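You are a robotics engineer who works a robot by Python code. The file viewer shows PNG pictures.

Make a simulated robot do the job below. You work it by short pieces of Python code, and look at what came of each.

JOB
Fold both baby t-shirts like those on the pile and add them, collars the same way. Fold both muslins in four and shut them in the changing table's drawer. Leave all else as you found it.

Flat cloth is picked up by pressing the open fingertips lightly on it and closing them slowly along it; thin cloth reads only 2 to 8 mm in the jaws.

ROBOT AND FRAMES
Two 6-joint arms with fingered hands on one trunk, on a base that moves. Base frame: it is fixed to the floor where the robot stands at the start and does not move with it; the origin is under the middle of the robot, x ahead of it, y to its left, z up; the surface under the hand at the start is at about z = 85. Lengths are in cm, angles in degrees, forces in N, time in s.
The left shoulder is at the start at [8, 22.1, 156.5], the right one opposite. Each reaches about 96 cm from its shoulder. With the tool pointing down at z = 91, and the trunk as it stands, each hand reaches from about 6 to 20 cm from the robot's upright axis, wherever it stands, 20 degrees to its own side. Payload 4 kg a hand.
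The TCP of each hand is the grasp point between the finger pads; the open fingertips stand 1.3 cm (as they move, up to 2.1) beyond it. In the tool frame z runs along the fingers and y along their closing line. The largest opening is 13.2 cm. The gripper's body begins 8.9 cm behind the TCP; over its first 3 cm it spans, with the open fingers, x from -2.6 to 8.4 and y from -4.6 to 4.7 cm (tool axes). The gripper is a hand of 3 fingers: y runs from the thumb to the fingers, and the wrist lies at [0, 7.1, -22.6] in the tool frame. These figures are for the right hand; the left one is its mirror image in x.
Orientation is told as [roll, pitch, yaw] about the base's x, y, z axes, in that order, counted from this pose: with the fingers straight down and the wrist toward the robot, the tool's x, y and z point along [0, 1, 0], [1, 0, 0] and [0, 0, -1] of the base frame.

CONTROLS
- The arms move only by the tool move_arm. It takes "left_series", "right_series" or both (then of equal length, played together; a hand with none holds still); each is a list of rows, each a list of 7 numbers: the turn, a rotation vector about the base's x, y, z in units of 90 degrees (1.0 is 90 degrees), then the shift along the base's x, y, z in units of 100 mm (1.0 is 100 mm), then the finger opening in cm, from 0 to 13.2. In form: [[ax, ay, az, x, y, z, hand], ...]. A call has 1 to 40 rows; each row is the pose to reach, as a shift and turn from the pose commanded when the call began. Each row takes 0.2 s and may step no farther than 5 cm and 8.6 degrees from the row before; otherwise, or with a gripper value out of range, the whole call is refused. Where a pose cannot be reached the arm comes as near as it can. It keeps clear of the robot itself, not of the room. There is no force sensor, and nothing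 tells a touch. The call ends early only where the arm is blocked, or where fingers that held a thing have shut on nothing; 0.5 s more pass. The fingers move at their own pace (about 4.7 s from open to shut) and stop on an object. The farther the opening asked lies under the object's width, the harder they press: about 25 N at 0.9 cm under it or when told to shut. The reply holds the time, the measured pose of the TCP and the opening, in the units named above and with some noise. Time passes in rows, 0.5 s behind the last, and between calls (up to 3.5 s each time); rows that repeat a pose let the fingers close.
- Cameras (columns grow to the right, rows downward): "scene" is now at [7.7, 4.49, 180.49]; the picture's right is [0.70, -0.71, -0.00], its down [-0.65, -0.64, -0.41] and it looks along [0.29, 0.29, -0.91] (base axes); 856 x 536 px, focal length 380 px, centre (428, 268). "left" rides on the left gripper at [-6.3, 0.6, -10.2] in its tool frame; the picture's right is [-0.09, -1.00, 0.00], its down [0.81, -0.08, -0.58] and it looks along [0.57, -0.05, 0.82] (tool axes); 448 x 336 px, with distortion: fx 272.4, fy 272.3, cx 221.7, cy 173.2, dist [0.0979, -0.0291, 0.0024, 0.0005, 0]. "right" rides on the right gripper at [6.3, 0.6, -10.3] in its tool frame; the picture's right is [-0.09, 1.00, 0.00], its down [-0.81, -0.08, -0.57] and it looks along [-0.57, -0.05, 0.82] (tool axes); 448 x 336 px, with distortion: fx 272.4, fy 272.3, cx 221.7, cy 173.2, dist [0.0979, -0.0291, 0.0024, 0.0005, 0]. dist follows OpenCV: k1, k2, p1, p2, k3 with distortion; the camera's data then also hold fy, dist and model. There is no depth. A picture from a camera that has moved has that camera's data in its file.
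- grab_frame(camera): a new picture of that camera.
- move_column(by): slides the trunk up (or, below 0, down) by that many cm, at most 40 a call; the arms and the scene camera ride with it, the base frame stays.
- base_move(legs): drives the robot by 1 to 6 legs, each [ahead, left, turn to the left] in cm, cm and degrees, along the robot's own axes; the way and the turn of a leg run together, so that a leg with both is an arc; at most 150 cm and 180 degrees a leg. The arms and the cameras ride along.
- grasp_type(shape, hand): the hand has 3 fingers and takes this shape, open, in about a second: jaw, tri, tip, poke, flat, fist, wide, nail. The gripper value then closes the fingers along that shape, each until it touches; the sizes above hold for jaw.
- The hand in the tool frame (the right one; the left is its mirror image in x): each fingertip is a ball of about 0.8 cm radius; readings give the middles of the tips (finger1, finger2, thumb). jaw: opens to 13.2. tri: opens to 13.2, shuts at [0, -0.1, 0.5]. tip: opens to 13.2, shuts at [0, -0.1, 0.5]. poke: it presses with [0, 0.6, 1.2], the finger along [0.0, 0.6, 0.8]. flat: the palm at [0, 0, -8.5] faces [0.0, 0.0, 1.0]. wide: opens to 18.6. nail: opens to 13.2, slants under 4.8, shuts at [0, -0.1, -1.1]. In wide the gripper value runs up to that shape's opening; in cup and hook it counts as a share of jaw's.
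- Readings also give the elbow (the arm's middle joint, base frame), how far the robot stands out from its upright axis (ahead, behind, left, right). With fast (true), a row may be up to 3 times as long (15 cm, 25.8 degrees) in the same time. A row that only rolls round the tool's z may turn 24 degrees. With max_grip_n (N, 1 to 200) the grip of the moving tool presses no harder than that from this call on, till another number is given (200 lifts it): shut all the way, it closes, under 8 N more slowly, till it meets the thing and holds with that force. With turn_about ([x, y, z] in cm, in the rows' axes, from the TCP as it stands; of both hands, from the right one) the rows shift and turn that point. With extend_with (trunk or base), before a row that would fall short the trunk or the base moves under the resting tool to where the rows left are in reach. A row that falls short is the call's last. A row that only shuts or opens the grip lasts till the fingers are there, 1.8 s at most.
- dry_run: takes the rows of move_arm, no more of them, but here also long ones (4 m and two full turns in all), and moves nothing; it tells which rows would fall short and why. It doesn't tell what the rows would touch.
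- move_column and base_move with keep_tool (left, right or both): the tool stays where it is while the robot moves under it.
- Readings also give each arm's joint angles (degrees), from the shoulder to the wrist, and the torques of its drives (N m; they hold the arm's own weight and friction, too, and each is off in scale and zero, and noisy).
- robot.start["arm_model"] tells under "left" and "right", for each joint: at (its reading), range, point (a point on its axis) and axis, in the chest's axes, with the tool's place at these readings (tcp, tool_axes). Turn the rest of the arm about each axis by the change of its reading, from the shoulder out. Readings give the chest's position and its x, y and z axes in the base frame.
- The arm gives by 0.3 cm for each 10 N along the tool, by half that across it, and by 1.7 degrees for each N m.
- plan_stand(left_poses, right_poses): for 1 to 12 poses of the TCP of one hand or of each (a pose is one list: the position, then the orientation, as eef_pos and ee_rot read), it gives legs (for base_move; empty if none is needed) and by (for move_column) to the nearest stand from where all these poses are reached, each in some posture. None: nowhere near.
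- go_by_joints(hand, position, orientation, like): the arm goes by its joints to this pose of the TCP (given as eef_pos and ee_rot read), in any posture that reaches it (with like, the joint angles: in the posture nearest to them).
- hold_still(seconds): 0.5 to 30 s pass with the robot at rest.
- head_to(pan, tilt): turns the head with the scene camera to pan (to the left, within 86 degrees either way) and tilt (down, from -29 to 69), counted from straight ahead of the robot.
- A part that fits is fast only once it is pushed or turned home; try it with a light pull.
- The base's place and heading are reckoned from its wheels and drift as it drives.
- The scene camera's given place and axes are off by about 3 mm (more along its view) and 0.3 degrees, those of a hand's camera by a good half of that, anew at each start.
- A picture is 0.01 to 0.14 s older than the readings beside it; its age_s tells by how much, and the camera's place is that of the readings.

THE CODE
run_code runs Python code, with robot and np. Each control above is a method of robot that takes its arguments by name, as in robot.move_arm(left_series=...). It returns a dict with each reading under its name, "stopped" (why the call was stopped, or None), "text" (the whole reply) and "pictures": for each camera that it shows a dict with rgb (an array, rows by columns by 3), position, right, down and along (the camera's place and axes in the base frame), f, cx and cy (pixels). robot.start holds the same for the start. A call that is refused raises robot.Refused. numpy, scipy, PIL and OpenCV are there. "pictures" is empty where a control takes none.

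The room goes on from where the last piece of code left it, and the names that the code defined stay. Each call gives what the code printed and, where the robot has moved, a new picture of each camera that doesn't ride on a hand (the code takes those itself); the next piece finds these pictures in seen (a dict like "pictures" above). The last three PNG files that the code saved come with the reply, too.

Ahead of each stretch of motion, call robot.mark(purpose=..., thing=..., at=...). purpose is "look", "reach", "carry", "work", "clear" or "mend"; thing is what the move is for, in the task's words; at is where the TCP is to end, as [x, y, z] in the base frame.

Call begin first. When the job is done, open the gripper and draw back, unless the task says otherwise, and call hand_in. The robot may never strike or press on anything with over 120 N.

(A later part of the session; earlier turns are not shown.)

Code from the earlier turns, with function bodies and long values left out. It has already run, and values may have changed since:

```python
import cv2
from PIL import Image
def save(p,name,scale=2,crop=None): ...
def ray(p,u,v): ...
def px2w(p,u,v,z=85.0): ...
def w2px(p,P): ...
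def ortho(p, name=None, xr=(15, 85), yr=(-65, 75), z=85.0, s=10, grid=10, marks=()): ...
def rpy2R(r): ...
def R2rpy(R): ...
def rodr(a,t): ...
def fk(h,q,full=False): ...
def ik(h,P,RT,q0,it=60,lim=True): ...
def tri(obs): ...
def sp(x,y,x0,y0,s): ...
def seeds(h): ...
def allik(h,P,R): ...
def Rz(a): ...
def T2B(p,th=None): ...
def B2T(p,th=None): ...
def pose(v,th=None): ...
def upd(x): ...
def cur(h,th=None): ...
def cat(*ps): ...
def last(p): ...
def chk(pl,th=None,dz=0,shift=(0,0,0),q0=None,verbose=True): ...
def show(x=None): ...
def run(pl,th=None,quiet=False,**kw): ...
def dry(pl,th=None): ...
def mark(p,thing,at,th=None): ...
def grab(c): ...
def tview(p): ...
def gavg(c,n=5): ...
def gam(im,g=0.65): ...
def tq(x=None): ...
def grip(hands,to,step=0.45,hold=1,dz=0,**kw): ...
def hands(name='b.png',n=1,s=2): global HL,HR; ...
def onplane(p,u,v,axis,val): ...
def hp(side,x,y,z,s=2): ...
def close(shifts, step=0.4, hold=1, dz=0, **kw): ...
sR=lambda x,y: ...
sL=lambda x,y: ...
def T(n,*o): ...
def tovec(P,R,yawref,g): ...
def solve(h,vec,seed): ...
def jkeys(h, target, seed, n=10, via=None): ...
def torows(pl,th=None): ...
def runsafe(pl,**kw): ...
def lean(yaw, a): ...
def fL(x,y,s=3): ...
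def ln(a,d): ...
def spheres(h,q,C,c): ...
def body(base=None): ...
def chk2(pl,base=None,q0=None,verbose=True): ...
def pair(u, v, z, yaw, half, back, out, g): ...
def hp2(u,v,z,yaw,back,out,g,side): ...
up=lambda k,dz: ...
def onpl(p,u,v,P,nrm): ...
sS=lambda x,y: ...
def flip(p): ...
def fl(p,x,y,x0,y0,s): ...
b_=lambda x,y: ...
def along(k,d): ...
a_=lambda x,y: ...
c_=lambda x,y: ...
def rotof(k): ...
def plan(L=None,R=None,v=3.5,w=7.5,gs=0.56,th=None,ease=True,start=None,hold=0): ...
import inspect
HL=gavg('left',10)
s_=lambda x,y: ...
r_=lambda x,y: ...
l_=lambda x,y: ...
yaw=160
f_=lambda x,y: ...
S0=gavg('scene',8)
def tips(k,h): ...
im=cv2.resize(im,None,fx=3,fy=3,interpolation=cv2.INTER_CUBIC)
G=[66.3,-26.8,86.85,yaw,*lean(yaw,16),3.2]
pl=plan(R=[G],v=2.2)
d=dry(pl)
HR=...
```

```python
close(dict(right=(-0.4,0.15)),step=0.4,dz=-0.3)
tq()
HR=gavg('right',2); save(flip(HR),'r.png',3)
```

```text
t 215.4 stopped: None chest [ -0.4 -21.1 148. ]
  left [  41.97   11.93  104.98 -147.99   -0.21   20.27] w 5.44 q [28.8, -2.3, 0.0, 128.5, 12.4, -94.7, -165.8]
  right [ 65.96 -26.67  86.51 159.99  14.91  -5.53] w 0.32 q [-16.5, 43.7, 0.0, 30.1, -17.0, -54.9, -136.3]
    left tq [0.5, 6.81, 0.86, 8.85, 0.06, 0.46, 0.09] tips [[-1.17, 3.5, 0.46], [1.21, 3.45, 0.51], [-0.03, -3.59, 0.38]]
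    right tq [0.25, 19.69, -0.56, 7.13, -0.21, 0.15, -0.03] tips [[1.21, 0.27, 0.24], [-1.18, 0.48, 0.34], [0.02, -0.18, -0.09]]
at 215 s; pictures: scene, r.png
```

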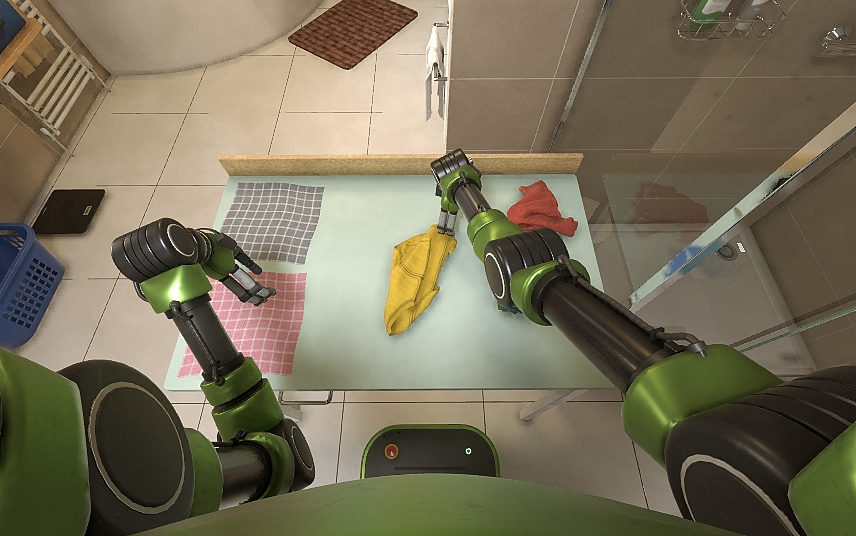

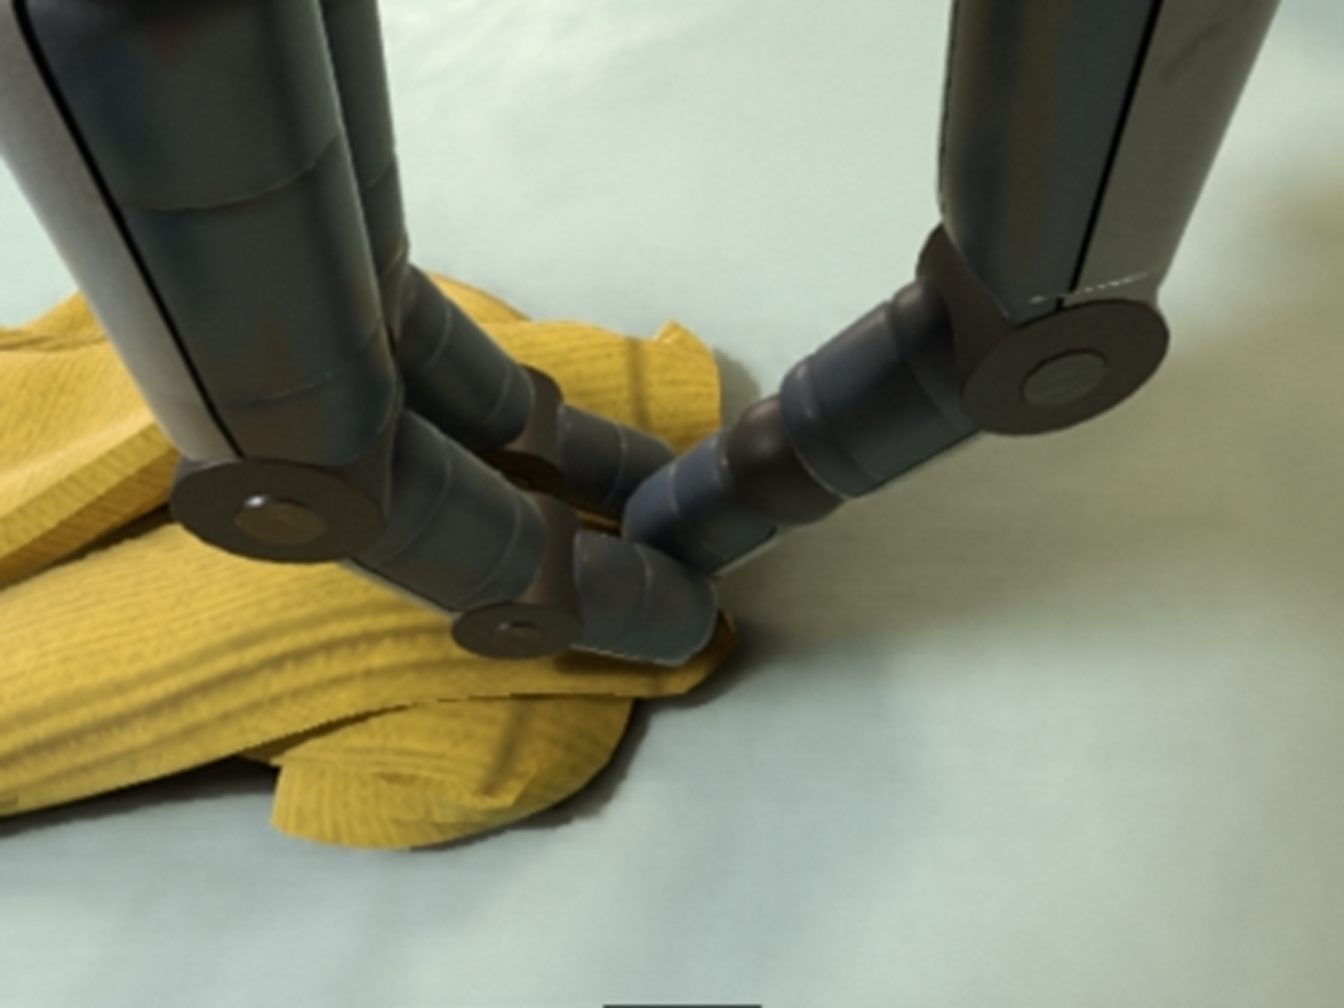

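```python
print(px2w(*fl(HR,738,635,0,0,3),85.6).round(1),px2w(*fl(HR,685,693,0,0,3),85.6).round(1),px2w(*fl(HR,718,400,0,0,3),85.8).round(1))
G=[64.6,-26.3,86.6,yaw,*lean(yaw,8),3.5]
print(tips(G,'right'))
mark('mend','yellow t-shirt hem corner',G)
pl=plan(R=[[65.6,-26.6,88.4,yaw,*lean(yaw,12),2.0],[64.8,-26.35,88.3,yaw,*lean(yaw,9),3.5],G],v=1.6,gs=0.7,hold=1)
run(pl); tq()
HR=gavg('right',2); save(flip(HR),'r.png',3)
```

```text
[ 66.  -28.1  85.6] [ 65.  -28.5  85.6] [ 67.8 -24.2  85.8]
[[ 61.8 -26.5  86.5]
 [ 62.6 -24.3  86.5]
 [ 66.9 -27.1  85.8]]
t 217.3 stopped: None chest [ -0.5 -21.1 148. ]
  left [  41.98   11.91  104.99 -147.99   -0.21   20.27] w 5.44 q [28.8, -2.2, 0.0, 128.4, 12.3, -94.7, -165.8]
  right [ 64.62 -26.3   86.84 160.01   7.55  -2.64] w 3.49 q [-19.2, 32.4, 0.0, 50.3, -22.9, -58.8, -133.3]
    left tq [0.67, 7.09, 0.52, 8.73, 0.07, 0.54, 0.1] tips [[-1.17, 3.5, 0.46], [1.21, 3.45, 0.51], [-0.03, -3.59, 0.38]]
    right tq [-1.28, 16.77, -0.19, 6.48, -0.16, 0.44, 0.19] tips [[1.18, 2.48, 0.53], [-1.25, 2.49, 0.5], [0.04, -2.6, 0.36]]
at 217 s; pictures: scene, r.png
```

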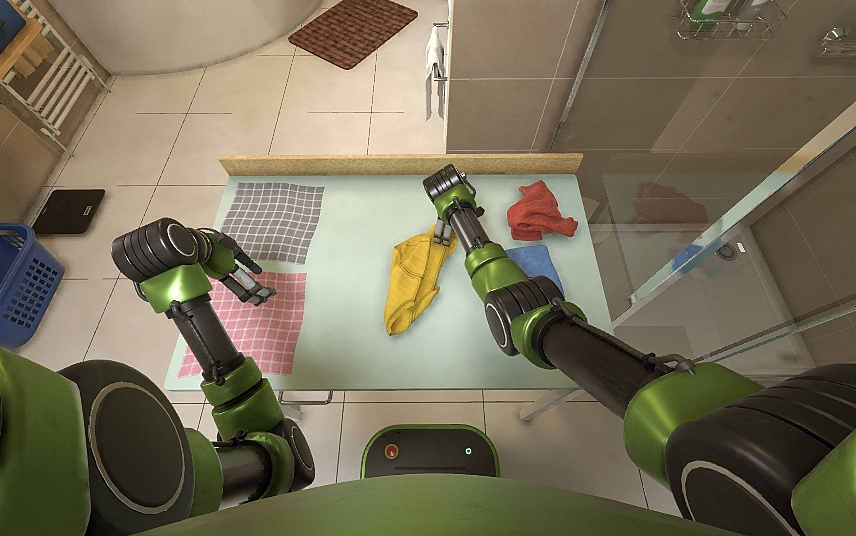

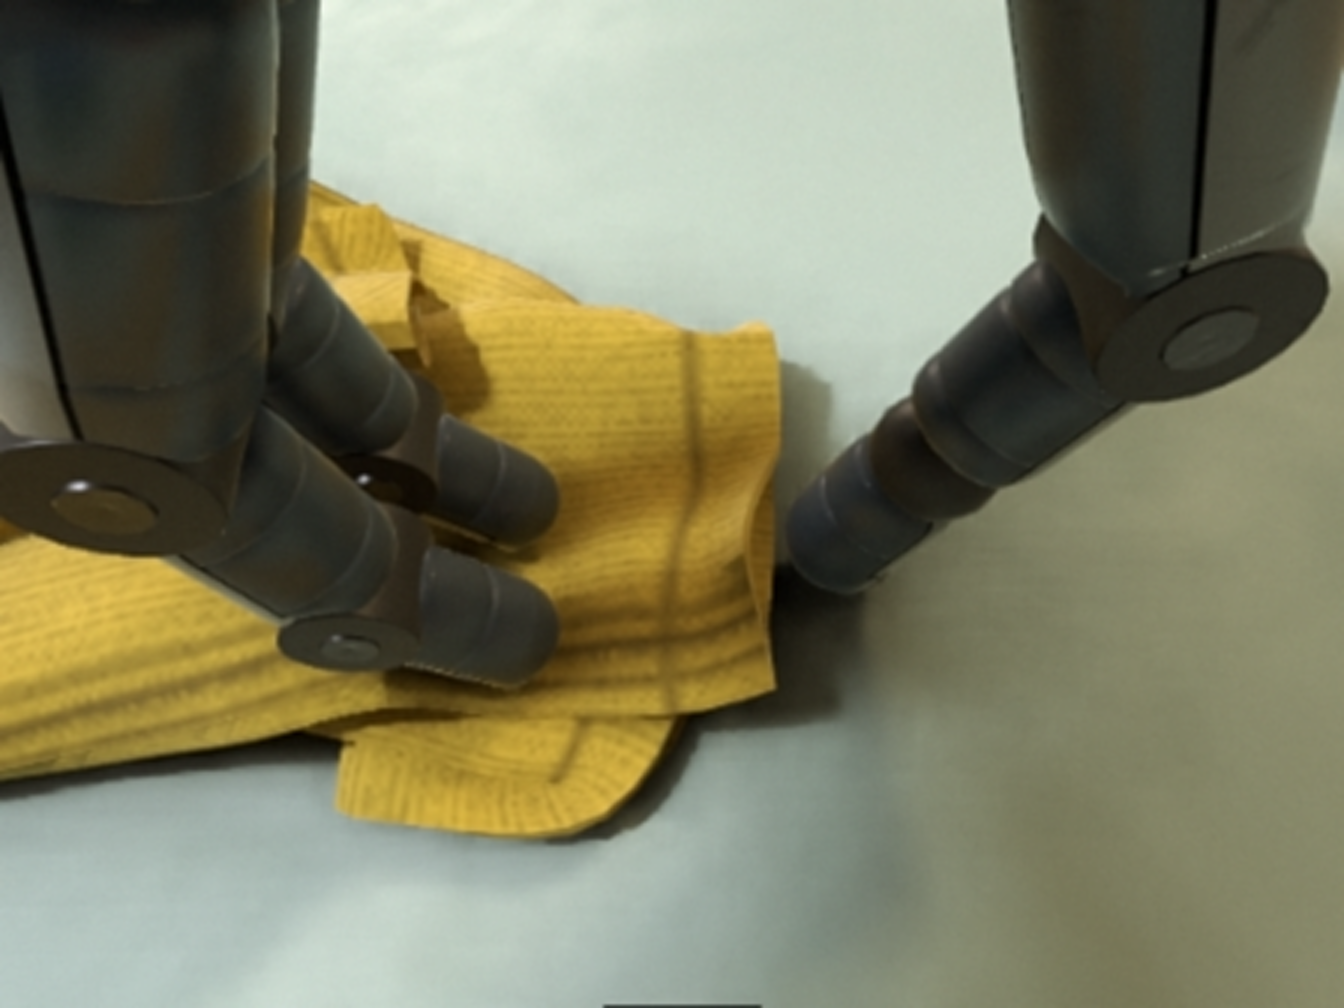

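```python
close(dict(right=(0,0)),step=0.4,dz=-0.25)
tq()
HR=gavg('right',2); save(flip(HR),'r.png',3)
```

```text
t 219.8 stopped: None chest [ -0.6 -21.1 148. ]
  left [  41.93   11.93  104.99 -147.99   -0.21   20.27] w 5.44 q [28.7, -2.2, 0.0, 128.4, 12.3, -94.6, -165.8]
  right [ 64.54 -26.27  86.63 160.     7.61  -2.77] w 0.97 q [-19.2, 32.6, 0.0, 49.6, -22.9, -58.4, -133.1]
    left tq [0.67, 7.17, 0.18, 8.97, -0.02, 0.44, 0.08] tips [[-1.17, 3.5, 0.46], [1.21, 3.45, 0.51], [-0.03, -3.59, 0.38]]
    right tq [0.57, 16.82, -0.63, 6.67, -0.3, 0.37, 0.02] tips [[1.27, 0.83, 0.22], [-1.19, 0.81, 0.36], [0.01, -0.46, 0.0]]
at 220 s; pictures: scene, r.png
```

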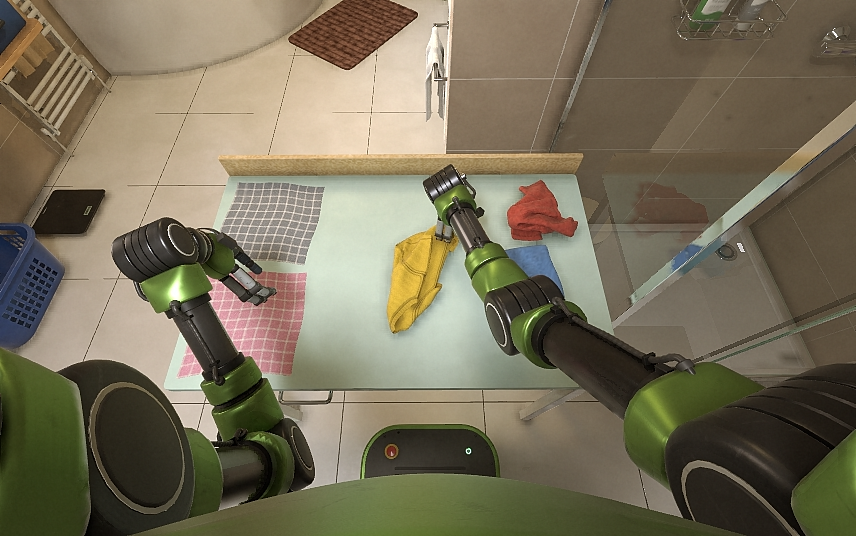

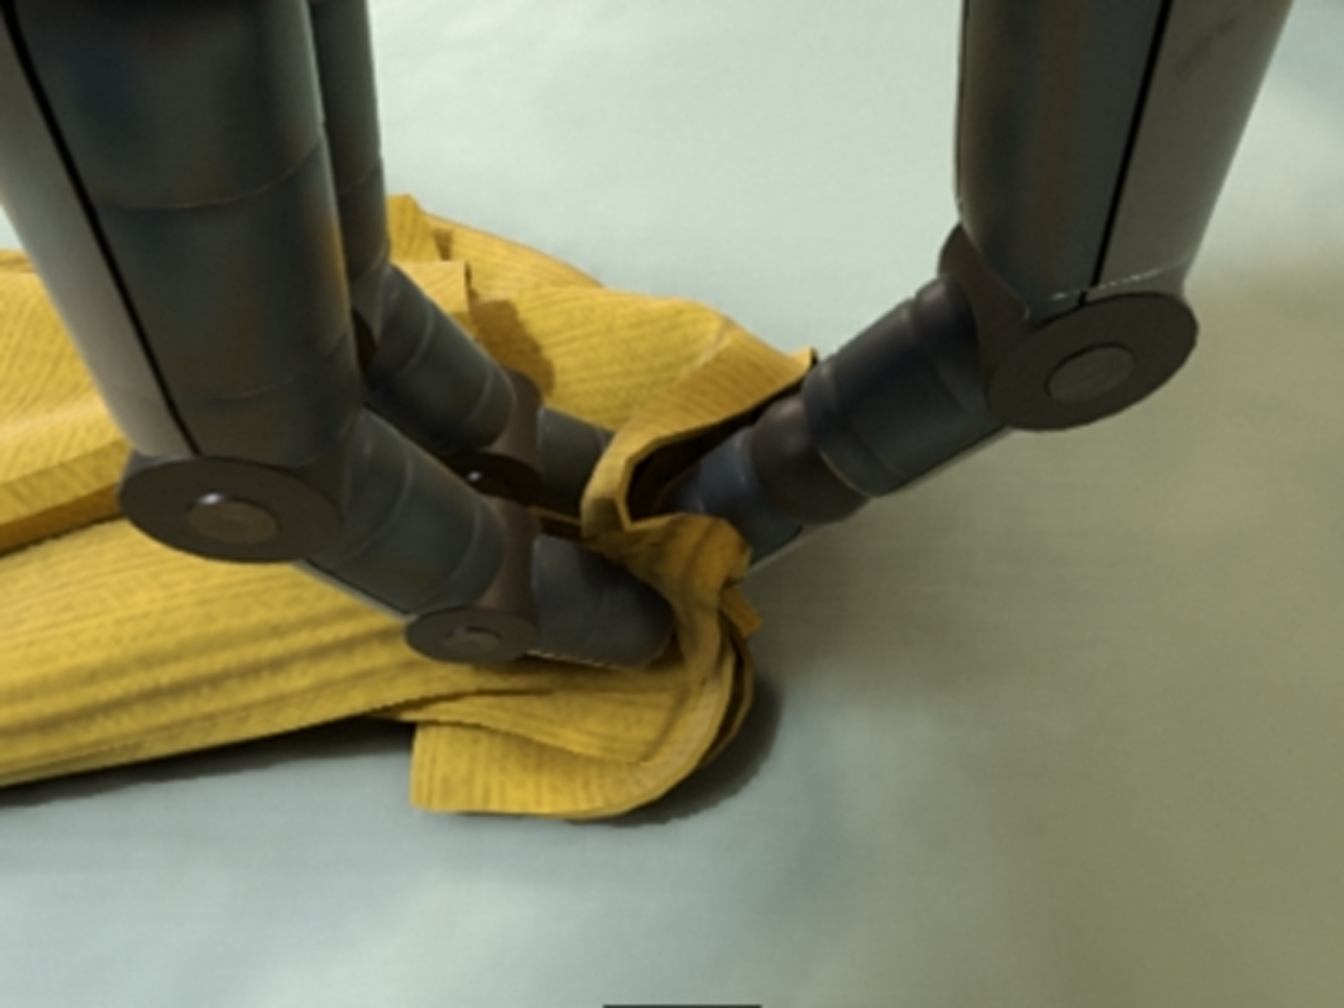

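```python
K=[58,-29,106,yaw,0,0,0]
mark('work','yellow t-shirt: open it out',K)
run(plan(R=[[64,-26.5,91,yaw,*lean(yaw,6),0],K],v=3.2))
S=gavg('scene',6); save(S,'s.png',5,crop=(350,160,510,350))
hands('h.png',3)
```

```text
t 222.4 stopped: None chest [ -0.5 -21.1 148. ]
  left [  41.98   11.91  104.98 -147.99   -0.21   20.27] w 5.44 q [28.7, -2.2, 0.0, 128.4, 12.3, -94.7, -165.8]
  right [ 57.96 -29.07 105.7  160.     0.    -0.  ] w 0.86 q [-21.0, 19.1, 0.0, 102.3, -24.8, -88.9, -146.1]
at 224 s; pictures: scene, s.png, h.png
```

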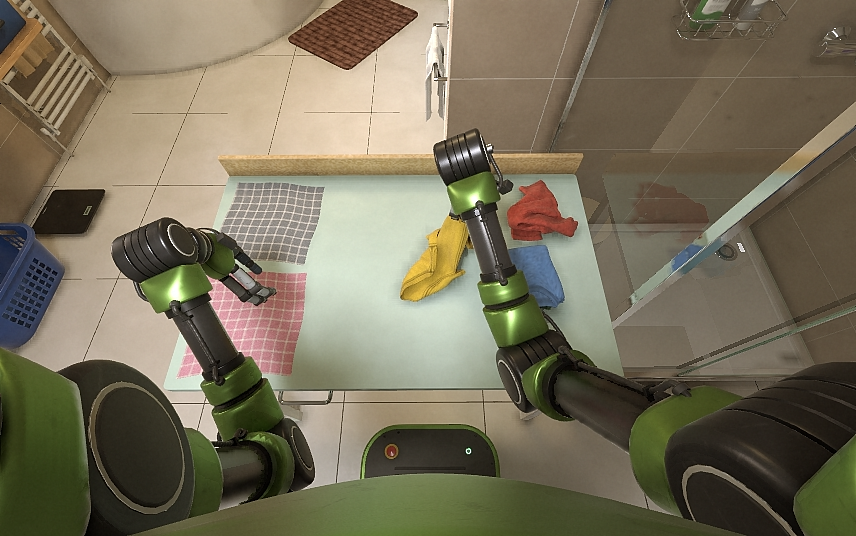

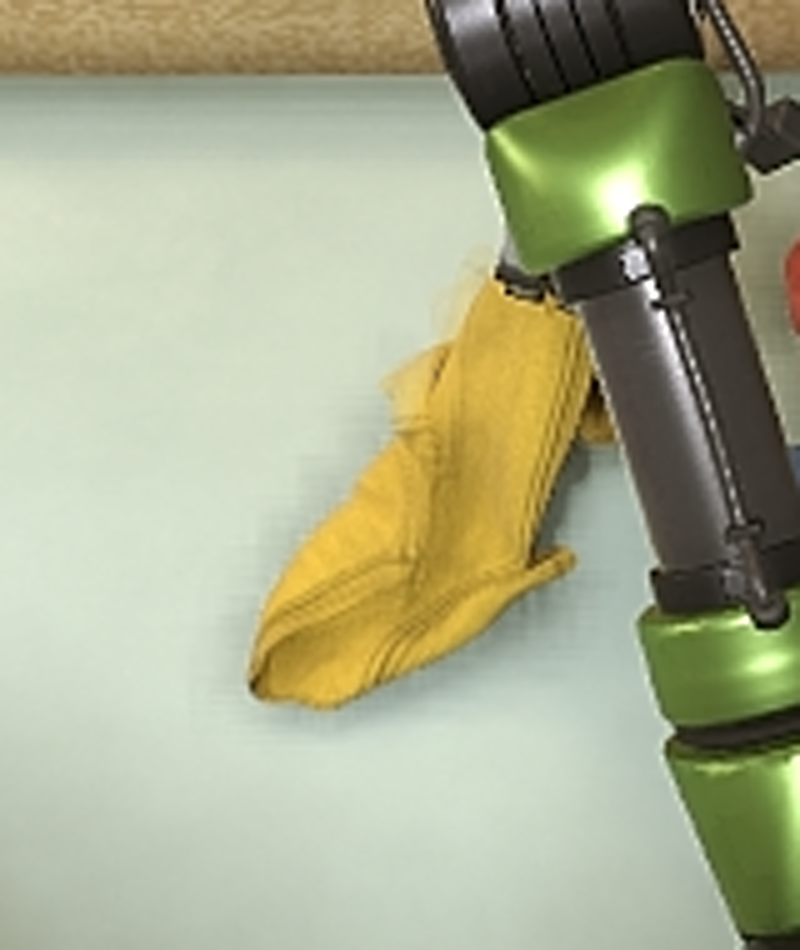

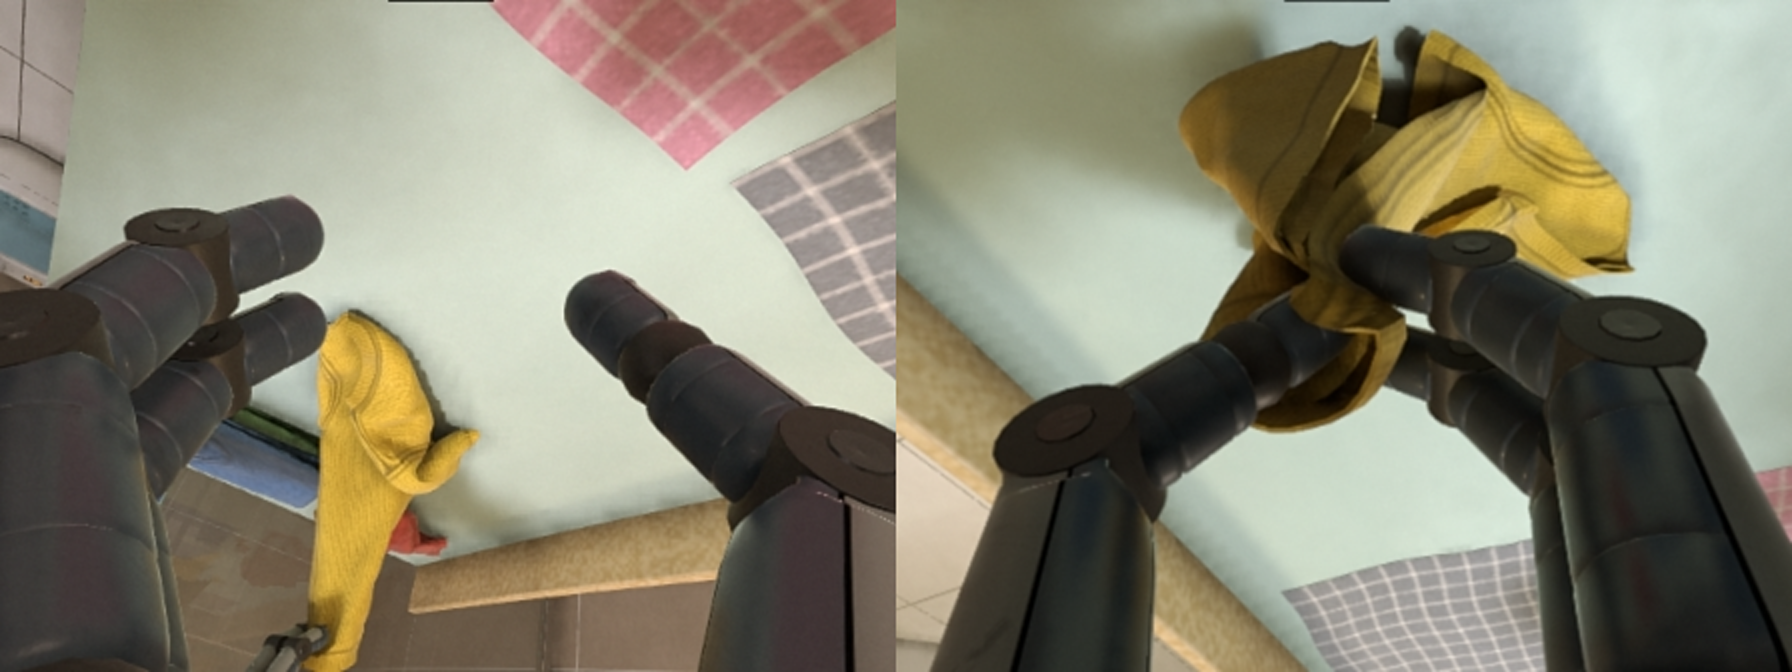

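```python
hands('h.png',6); S=gavg('scene',6)
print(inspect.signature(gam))
save(gam(HR['rgb'][0:230,110:390]) if True else 0,'r.png',4.5)
save(flip(HL)[0:200,190:330],'l.png',5)
save(S,'s.png',5,crop=(350,160,510,350))
```

```text
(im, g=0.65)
at 224 s; pictures: r.png, l.png, s.png
```

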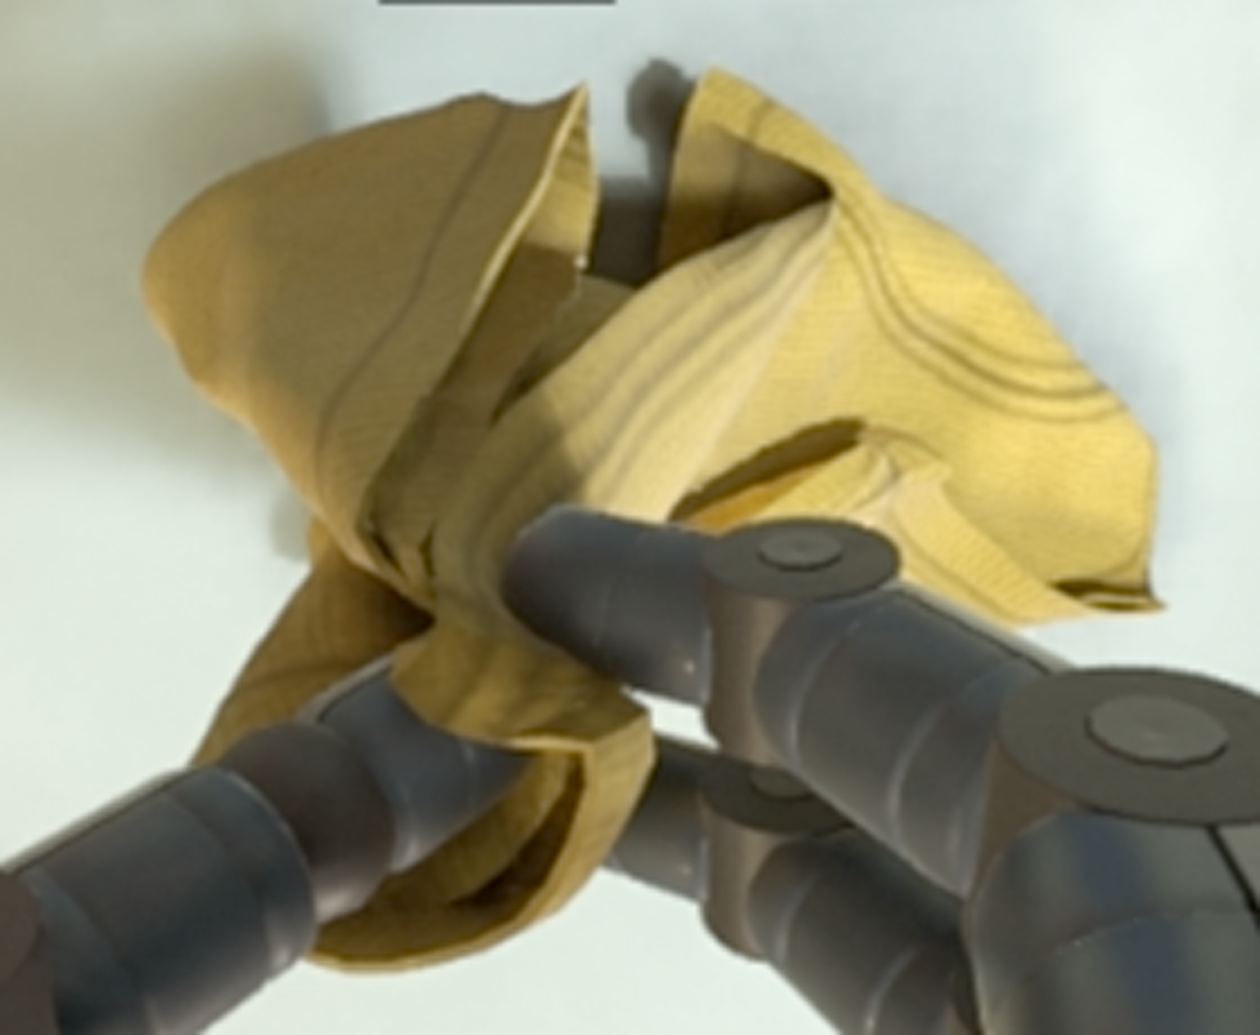

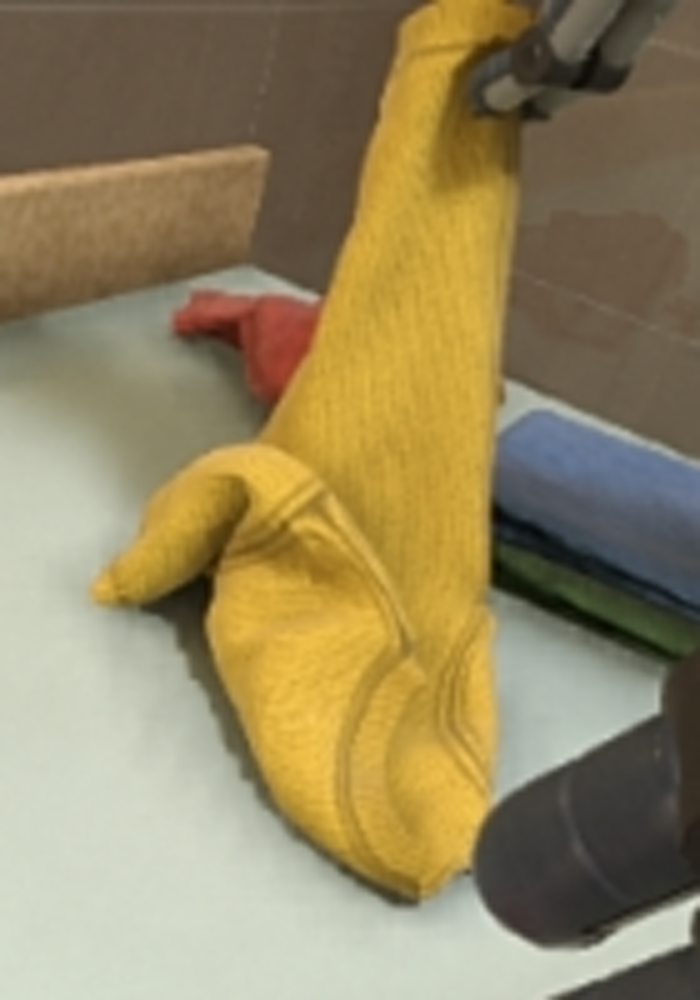

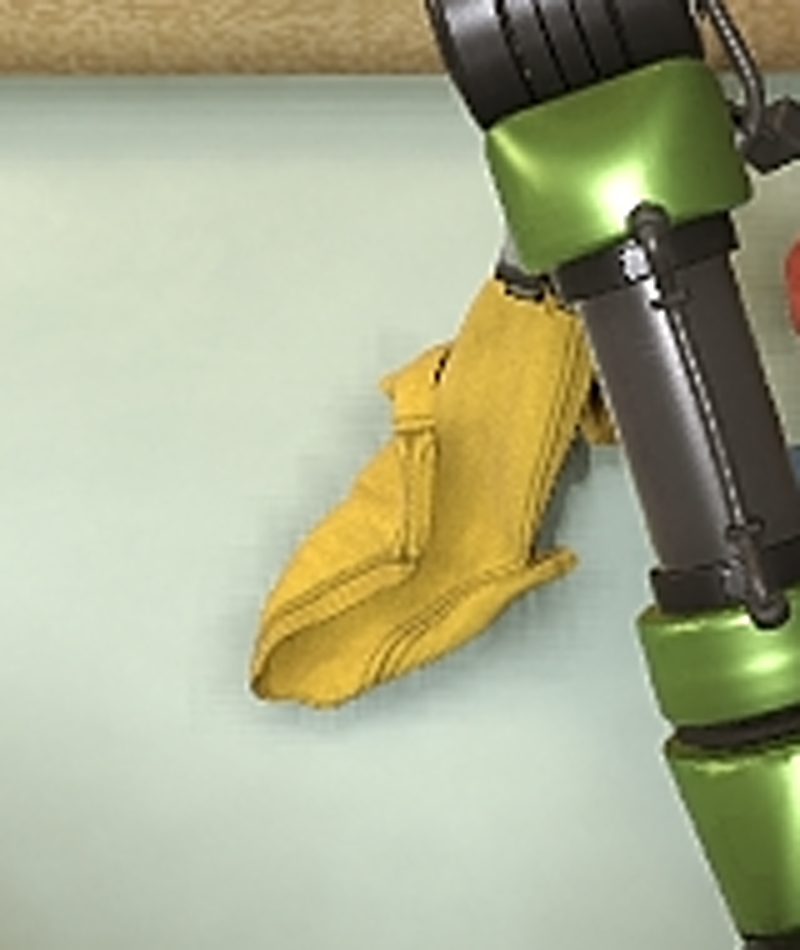

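```python
r_=lambda x,y:(HR,*sp(x,y,110,0,4.5))
s_=lambda x,y:(S,*sp(x,y,350,160,5))
l_=lambda x,y:fl(HL,x,y,190,0,5)
print(HR['position'])
for p in [(585,85),(480,95),(145,270),(370,530),(585,262),(710,70)]:
    print(p,[px2w(*r_(*p),z).round(1).tolist() for z in (86,89,92,95)])
im=cv2.resize(S['rgb'][160:350,350:510],None,fx=5,fy=5,interpolation=cv2.INTER_CUBIC)
im2=cv2.resize(flip(HL)[0:200,190:330].copy(),None,fx=5,fy=5,interpolation=cv2.INTER_CUBIC)
for z in (85,87,89,91,93,95):
    X=px2w(*r_(585,85),z); x,y=w2px(S,X); cv2.circle(im,(int((x-350+.5)*5),int((y-160+.5)*5)),3,(255,0,0),-1); cv2.putText(im,str(z),(int((x-350+.5)*5)+8,int((y-160+.5)*5)),0,.4,(255,0,0))
    x,y=w2px(HL,X); x,y=447-x,335-y; cv2.circle(im2,(int((x-190+.5)*5),int((y+.5)*5)),3,(255,0,0),-1)
Image.fromarray(im).save('s.png'); Image.fromarray(im2).save('l.png')
T('sleeve R',r_(710,70),s_(575,560))
```

```text
[ 55.32205341 -34.83176146 115.95      ]
(585, 85) [[55.1, -31.2, 86.0], [55.1, -31.6, 89.0], [55.1, -31.9, 92.0], [55.2, -32.3, 95.0]]
(480, 95) [[57.2, -32.0, 86.0], [57.0, -32.3, 89.0], [56.8, -32.6, 92.0], [56.6, -32.9, 95.0]]
(145, 270) [[65.6, -32.2, 86.0], [64.5, -32.4, 89.0], [63.5, -32.7, 92.0], [62.5, -33.0, 95.0]]
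(370, 530) [[64.0, -24.5, 86.0], [63.1, -25.6, 89.0], [62.3, -26.6, 92.0], [61.4, -27.6, 95.0]]
(585, 262) [[56.4, -28.1, 86.0], [56.3, -28.8, 89.0], [56.2, -29.4, 92.0], [56.1, -30.1, 95.0]]
(710, 70) [[52.7, -30.3, 86.0], [52.9, -30.8, 89.0], [53.2, -31.2, 92.0], [53.5, -31.7, 95.0]]
sleeve R [ 52.8 -30.7  87.7] [array([ 0.1, -0.9]), array([-0.3, -0.1])]
at 224 s; pictures: s.png, l.png
```

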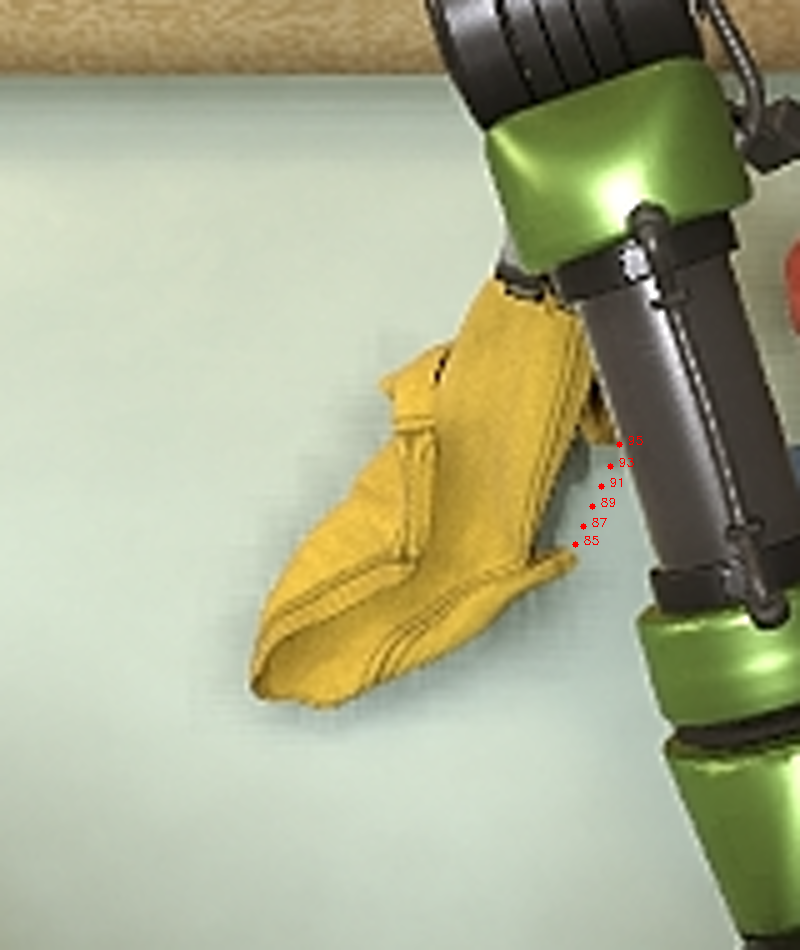

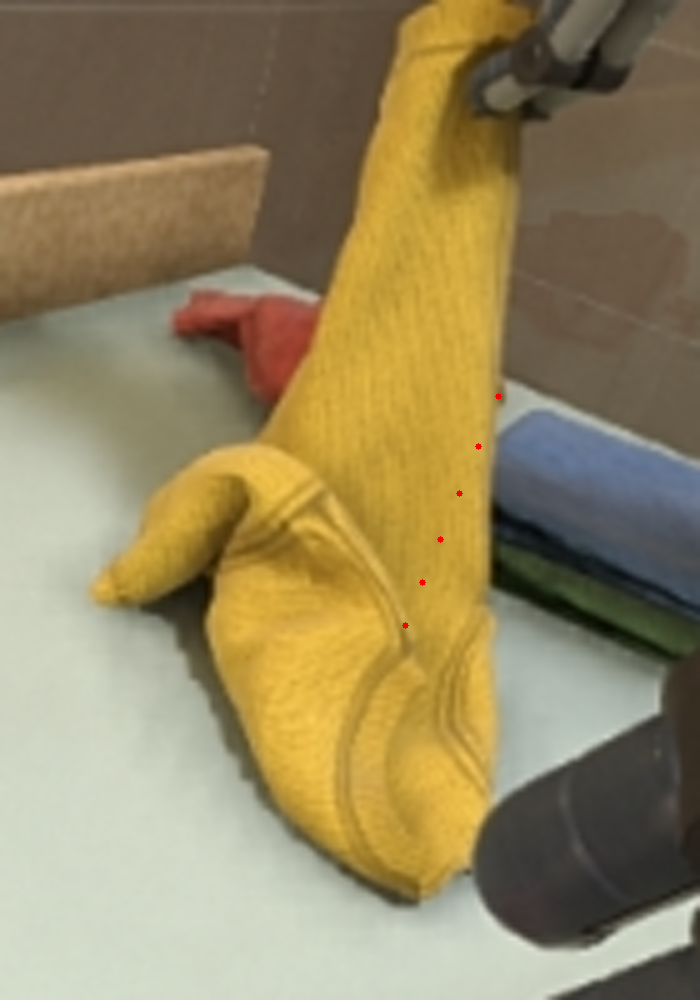

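```python
for K in ([54,-23,129,100,-15,-15,0],[54,-23,129,100,-10,-25,0],[54,-23,129,80,-15,-25,0],[54,-23,129,120,-20,-15,0],[54,-23,129,80,-25,-25,0]):
    print(K); chk2(plan(R=[K]))
```

```text
[54, -23, 129, 100, -15, -15, 0]
right 10 rows; bad [5, 6, 7, 8, 9] err 12.3 min [ -30.   20.  103.  -53. -115. -143.] max [ -22.   42.  115.  -27.  -91. -110.] step 6.0
  gap (np.float64(22.2), 6, 'elbow', 'elbow') rightmost (np.float64(-49.3), 0, 'upper') lowest (np.float64(108.1), 0, 'elbow')
[54, -23, 129, 100, -10, -25, 0]
right 11 rows; bad [5, 6, 7, 8, 9, 10] err 15.9 min [ -25.   20.  103.  -37. -115. -143.] max [ -21.   44.  116.  -26.  -91. -104.] step 6.0
  gap (np.float64(23.4), 4, 'elbow', 'elbow') rightmost (np.float64(-49.3), 0, 'upper') lowest (np.float64(108.1), 0, 'elbow')
[54, -23, 129, 80, -15, -25, 0]
right 13 rows; bad [5, 6, 7, 8, 9, 10, 11, 12] err 21.5 min [ -26.   20.  102.  -44. -115. -143.] max [-22.  46. 116. -26. -91. -92.] step 6.0
  gap (np.float64(23.1), 4, 'elbow', 'elbow') rightmost (np.float64(-49.3), 0, 'upper') lowest (np.float64(108.1), 0, 'elbow')
[54, -23, 129, 120, -20, -15, 0]
right 9 rows; bad [6, 7, 8] err 4.4 min [ -31.   20.  104.  -46. -115. -144.] max [ -22.   36.  122.  -26.  -91. -119.] step 5.0
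  gap (np.float64(21.2), 8, 'elbow', 'elbow') rightmost (np.float64(-49.3), 0, 'upper') lowest (np.float64(108.0), 0, 'elbow')
[54, -23, 129, 80, -25, -25, 0]
right 14 rows; bad [7, 8, 9, 10, 11, 12, 13] err 17.4 min [ -28.   20.  103.  -42. -115. -143.] max [-22.  40. 123. -26. -90. -85.] step 6.0
  gap (np.float64(22.6), 7, 'elbow', 'elbow') rightmost (np.float64(-49.3), 0, 'upper') lowest (np.float64(108.0), 0, 'elbow')
at 224 s; pictures: none, as the robot has not moved
```

```python
c0=cur('right'); st={'right':c0+[0,0,10,0,0,0,0]}
for K in ([54,-23,129,100,-20,-15,0],[54,-23,129,110,-20,-10,0],[54,-23,129,90,-25,-15,0],[54,-23,129,80,-25,-20,0]):
    print(K); chk2(plan(R=[K],start=st),base=(0,0,0,10))
```

```text
[54, -23, 129, 100, -20, -15, 0]
right 11 rows; bad [7, 8, 9, 10] err 5.2 min [ -30.   20.  102.  -43. -115. -143.] max [-22.  26. 117. -27. -90. -93.] step 6.0
  gap (np.float64(20.9), 10, 'elbow', 'elbow') rightmost (np.float64(-49.3), 0, 'upper') lowest (np.float64(117.9), 0, 'elbow')
[54, -23, 129, 110, -20, -10, 0]
right 9 rows; bad [7, 8] err 1.9 min [ -33.   20.  103.  -49. -115. -143.] max [ -22.   25.  116.  -27.  -90. -103.] step 6.0
  gap (np.float64(20.2), 8, 'elbow', 'elbow') rightmost (np.float64(-49.3), 0, 'upper') lowest (np.float64(117.9), 0, 'elbow')
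[54, -23, 129, 90, -25, -15, 0]
right 12 rows; bad [8, 9, 10, 11] err 6.6 min [ -31.   19.  102.  -44. -115. -143.] max [-22.  25. 118. -27. -90. -83.] step 7.0
  gap (np.float64(20.7), 11, 'elbow', 'elbow') rightmost (np.float64(-49.3), 0, 'upper') lowest (np.float64(117.9), 0, 'elbow')
[54, -23, 129, 80, -25, -20, 0]
right 13 rows; bad [7, 8, 9, 10, 11, 12] err 10.0 min [ -28.   19.  102.  -40. -115. -142.] max [-22.  26. 119. -27. -90. -73.] step 7.0
  gap (np.float64(21.6), 12, 'elbow', 'elbow') rightmost (np.float64(-49.3), 0, 'upper') lowest (np.float64(117.9), 0, 'elbow')
at 224 s; pictures: none, as the robot has not moved
```

```python
K=[55,-21,130,130,-34,-14,0]
pl=plan(R=[[57,-26,117,148,-14,-6,0],K],v=3.5); chk2(pl); d=dry(pl)
if 'would fall short' not in d['text']:
    mark('work','yellow t-shirt: let it hang open',K)
    run(pl)
    robot.hold_still(seconds=0.5)
    S=gavg('scene',4); save(S,'s.png',4,crop=(330,120,550,350))
    hands('h.png',3)
```

```text
right 9 rows; bad [] err 0.0 min [ -36.   20.  104.  -50. -106. -144.] max [ -22.   29.  127.  -26.  -90. -118.] step 5.0
  gap (np.float64(18.7), 8, 'elbow', 'elbow') rightmost (np.float64(-49.3), 0, 'upper') lowest (np.float64(108.0), 0, 'elbow')
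every row is in reach
right fingertips at the last pose, as now bent (base frame): [[58.0, -0.6, 129.0], [58.9, 1.1, 130.4], [59.3, -0.5, 130.1]]
t 225.8 stopped: None chest [ -0.5 -21.1 148. ]
  left [  41.98   11.94  104.97 -147.99   -0.21   20.27] w 5.44 q [28.7, -2.2, 0.0, 128.4, 12.3, -94.7, -165.7]
  right [ 55.01 -20.94 130.09 129.85 -33.95 -13.76] w 0.86 q [-36.6, 29.1, 0.0, 127.7, -50.8, -106.3, -118.3]
at 228 s; pictures: scene, s.png, h.png
```

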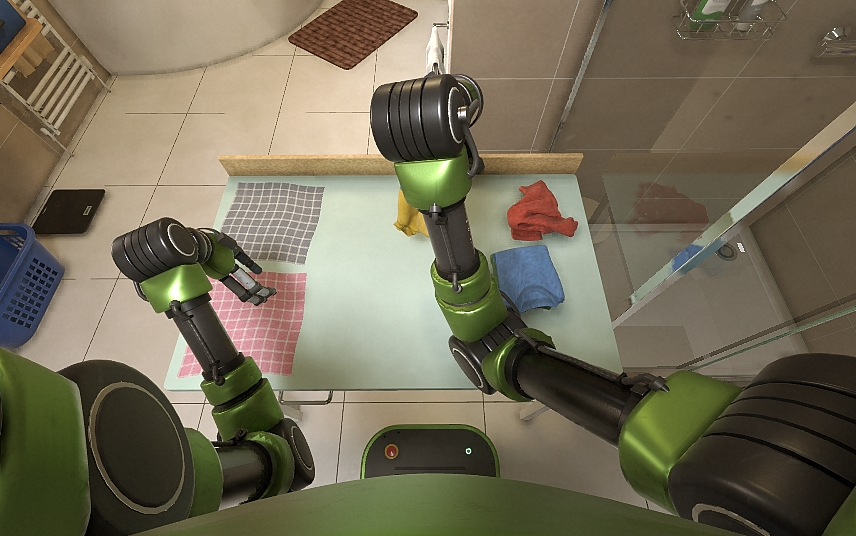

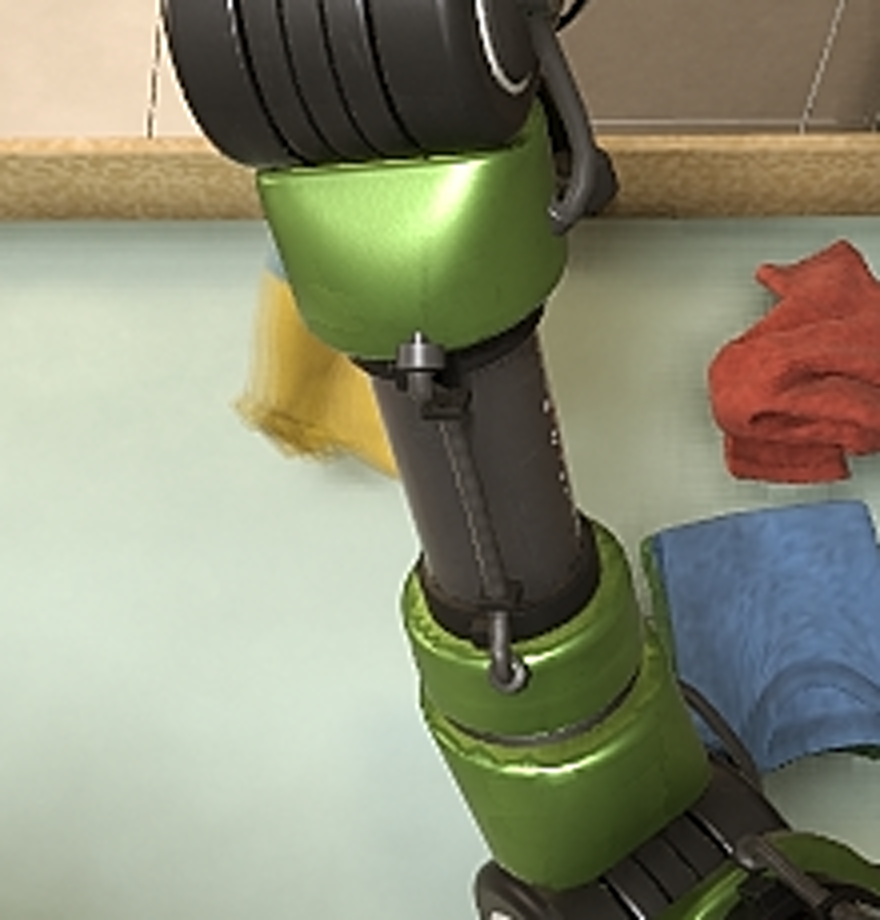

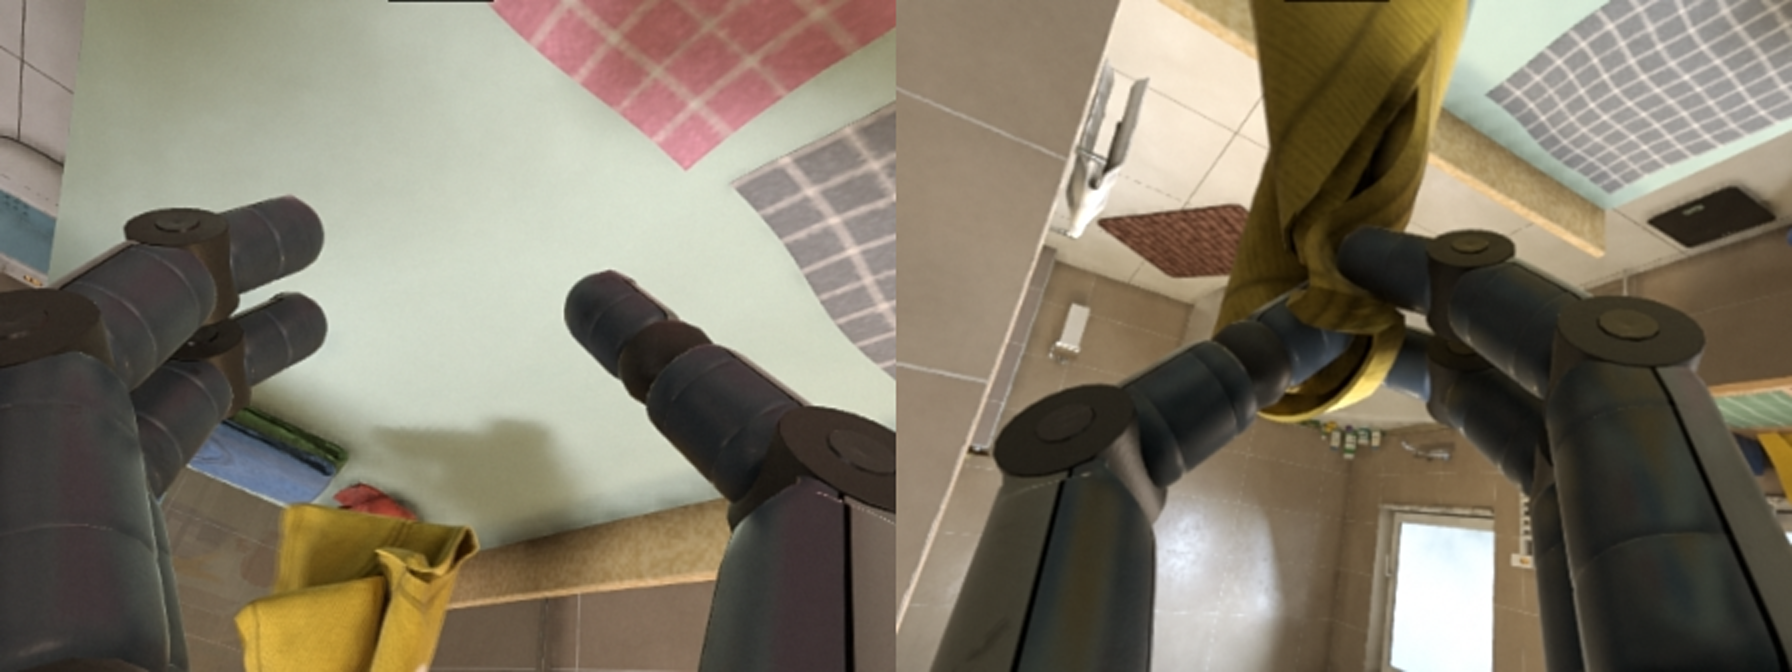

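```python
K=[41,1,110,-150,*ln(52,122),4.0]
pl=plan(L=[K]); chk2(pl); d=dry(pl)
if 'would fall short' not in d['text']:
    mark('reach','yellow t-shirt second hem corner',K)
    run(pl)
    HL=gavg('left',3); save(flip(HL),'l.png',3)
    S=gavg('scene',2)
```

```text
left 7 rows; bad [] err 0.0 min [  29.  -22.  129.   15.  -93. -165.] max [  33.   -3.  139.   42.  -69. -160.] step 6.0
  gap (np.float64(18.5), 2, 'elbow', 'elbow') rightmost (np.float64(-49.3), 0, 'upper') lowest (np.float64(109.5), 6, 'cam')
every row is in reach
left fingertips at the last pose, as now bent (base frame): [[35.6, 12.8, 108.7], [36.7, 11.9, 110.6], [40.5, 17.9, 109.9]]
t 231.6 stopped: None chest [ -0.6 -21.1 148. ]
  left [  40.99    1.03  110.01 -149.68  -27.48   43.81] w 4.0 q [32.9, -22.7, 0.0, 139.3, 41.7, -68.5, -160.0]
  right [ 55.05 -20.99 130.06 129.94 -33.85 -13.76] w 0.86 q [-36.5, 29.1, 0.0, 127.5, -50.6, -106.2, -118.4]
at 232 s; pictures: scene, l.png
```

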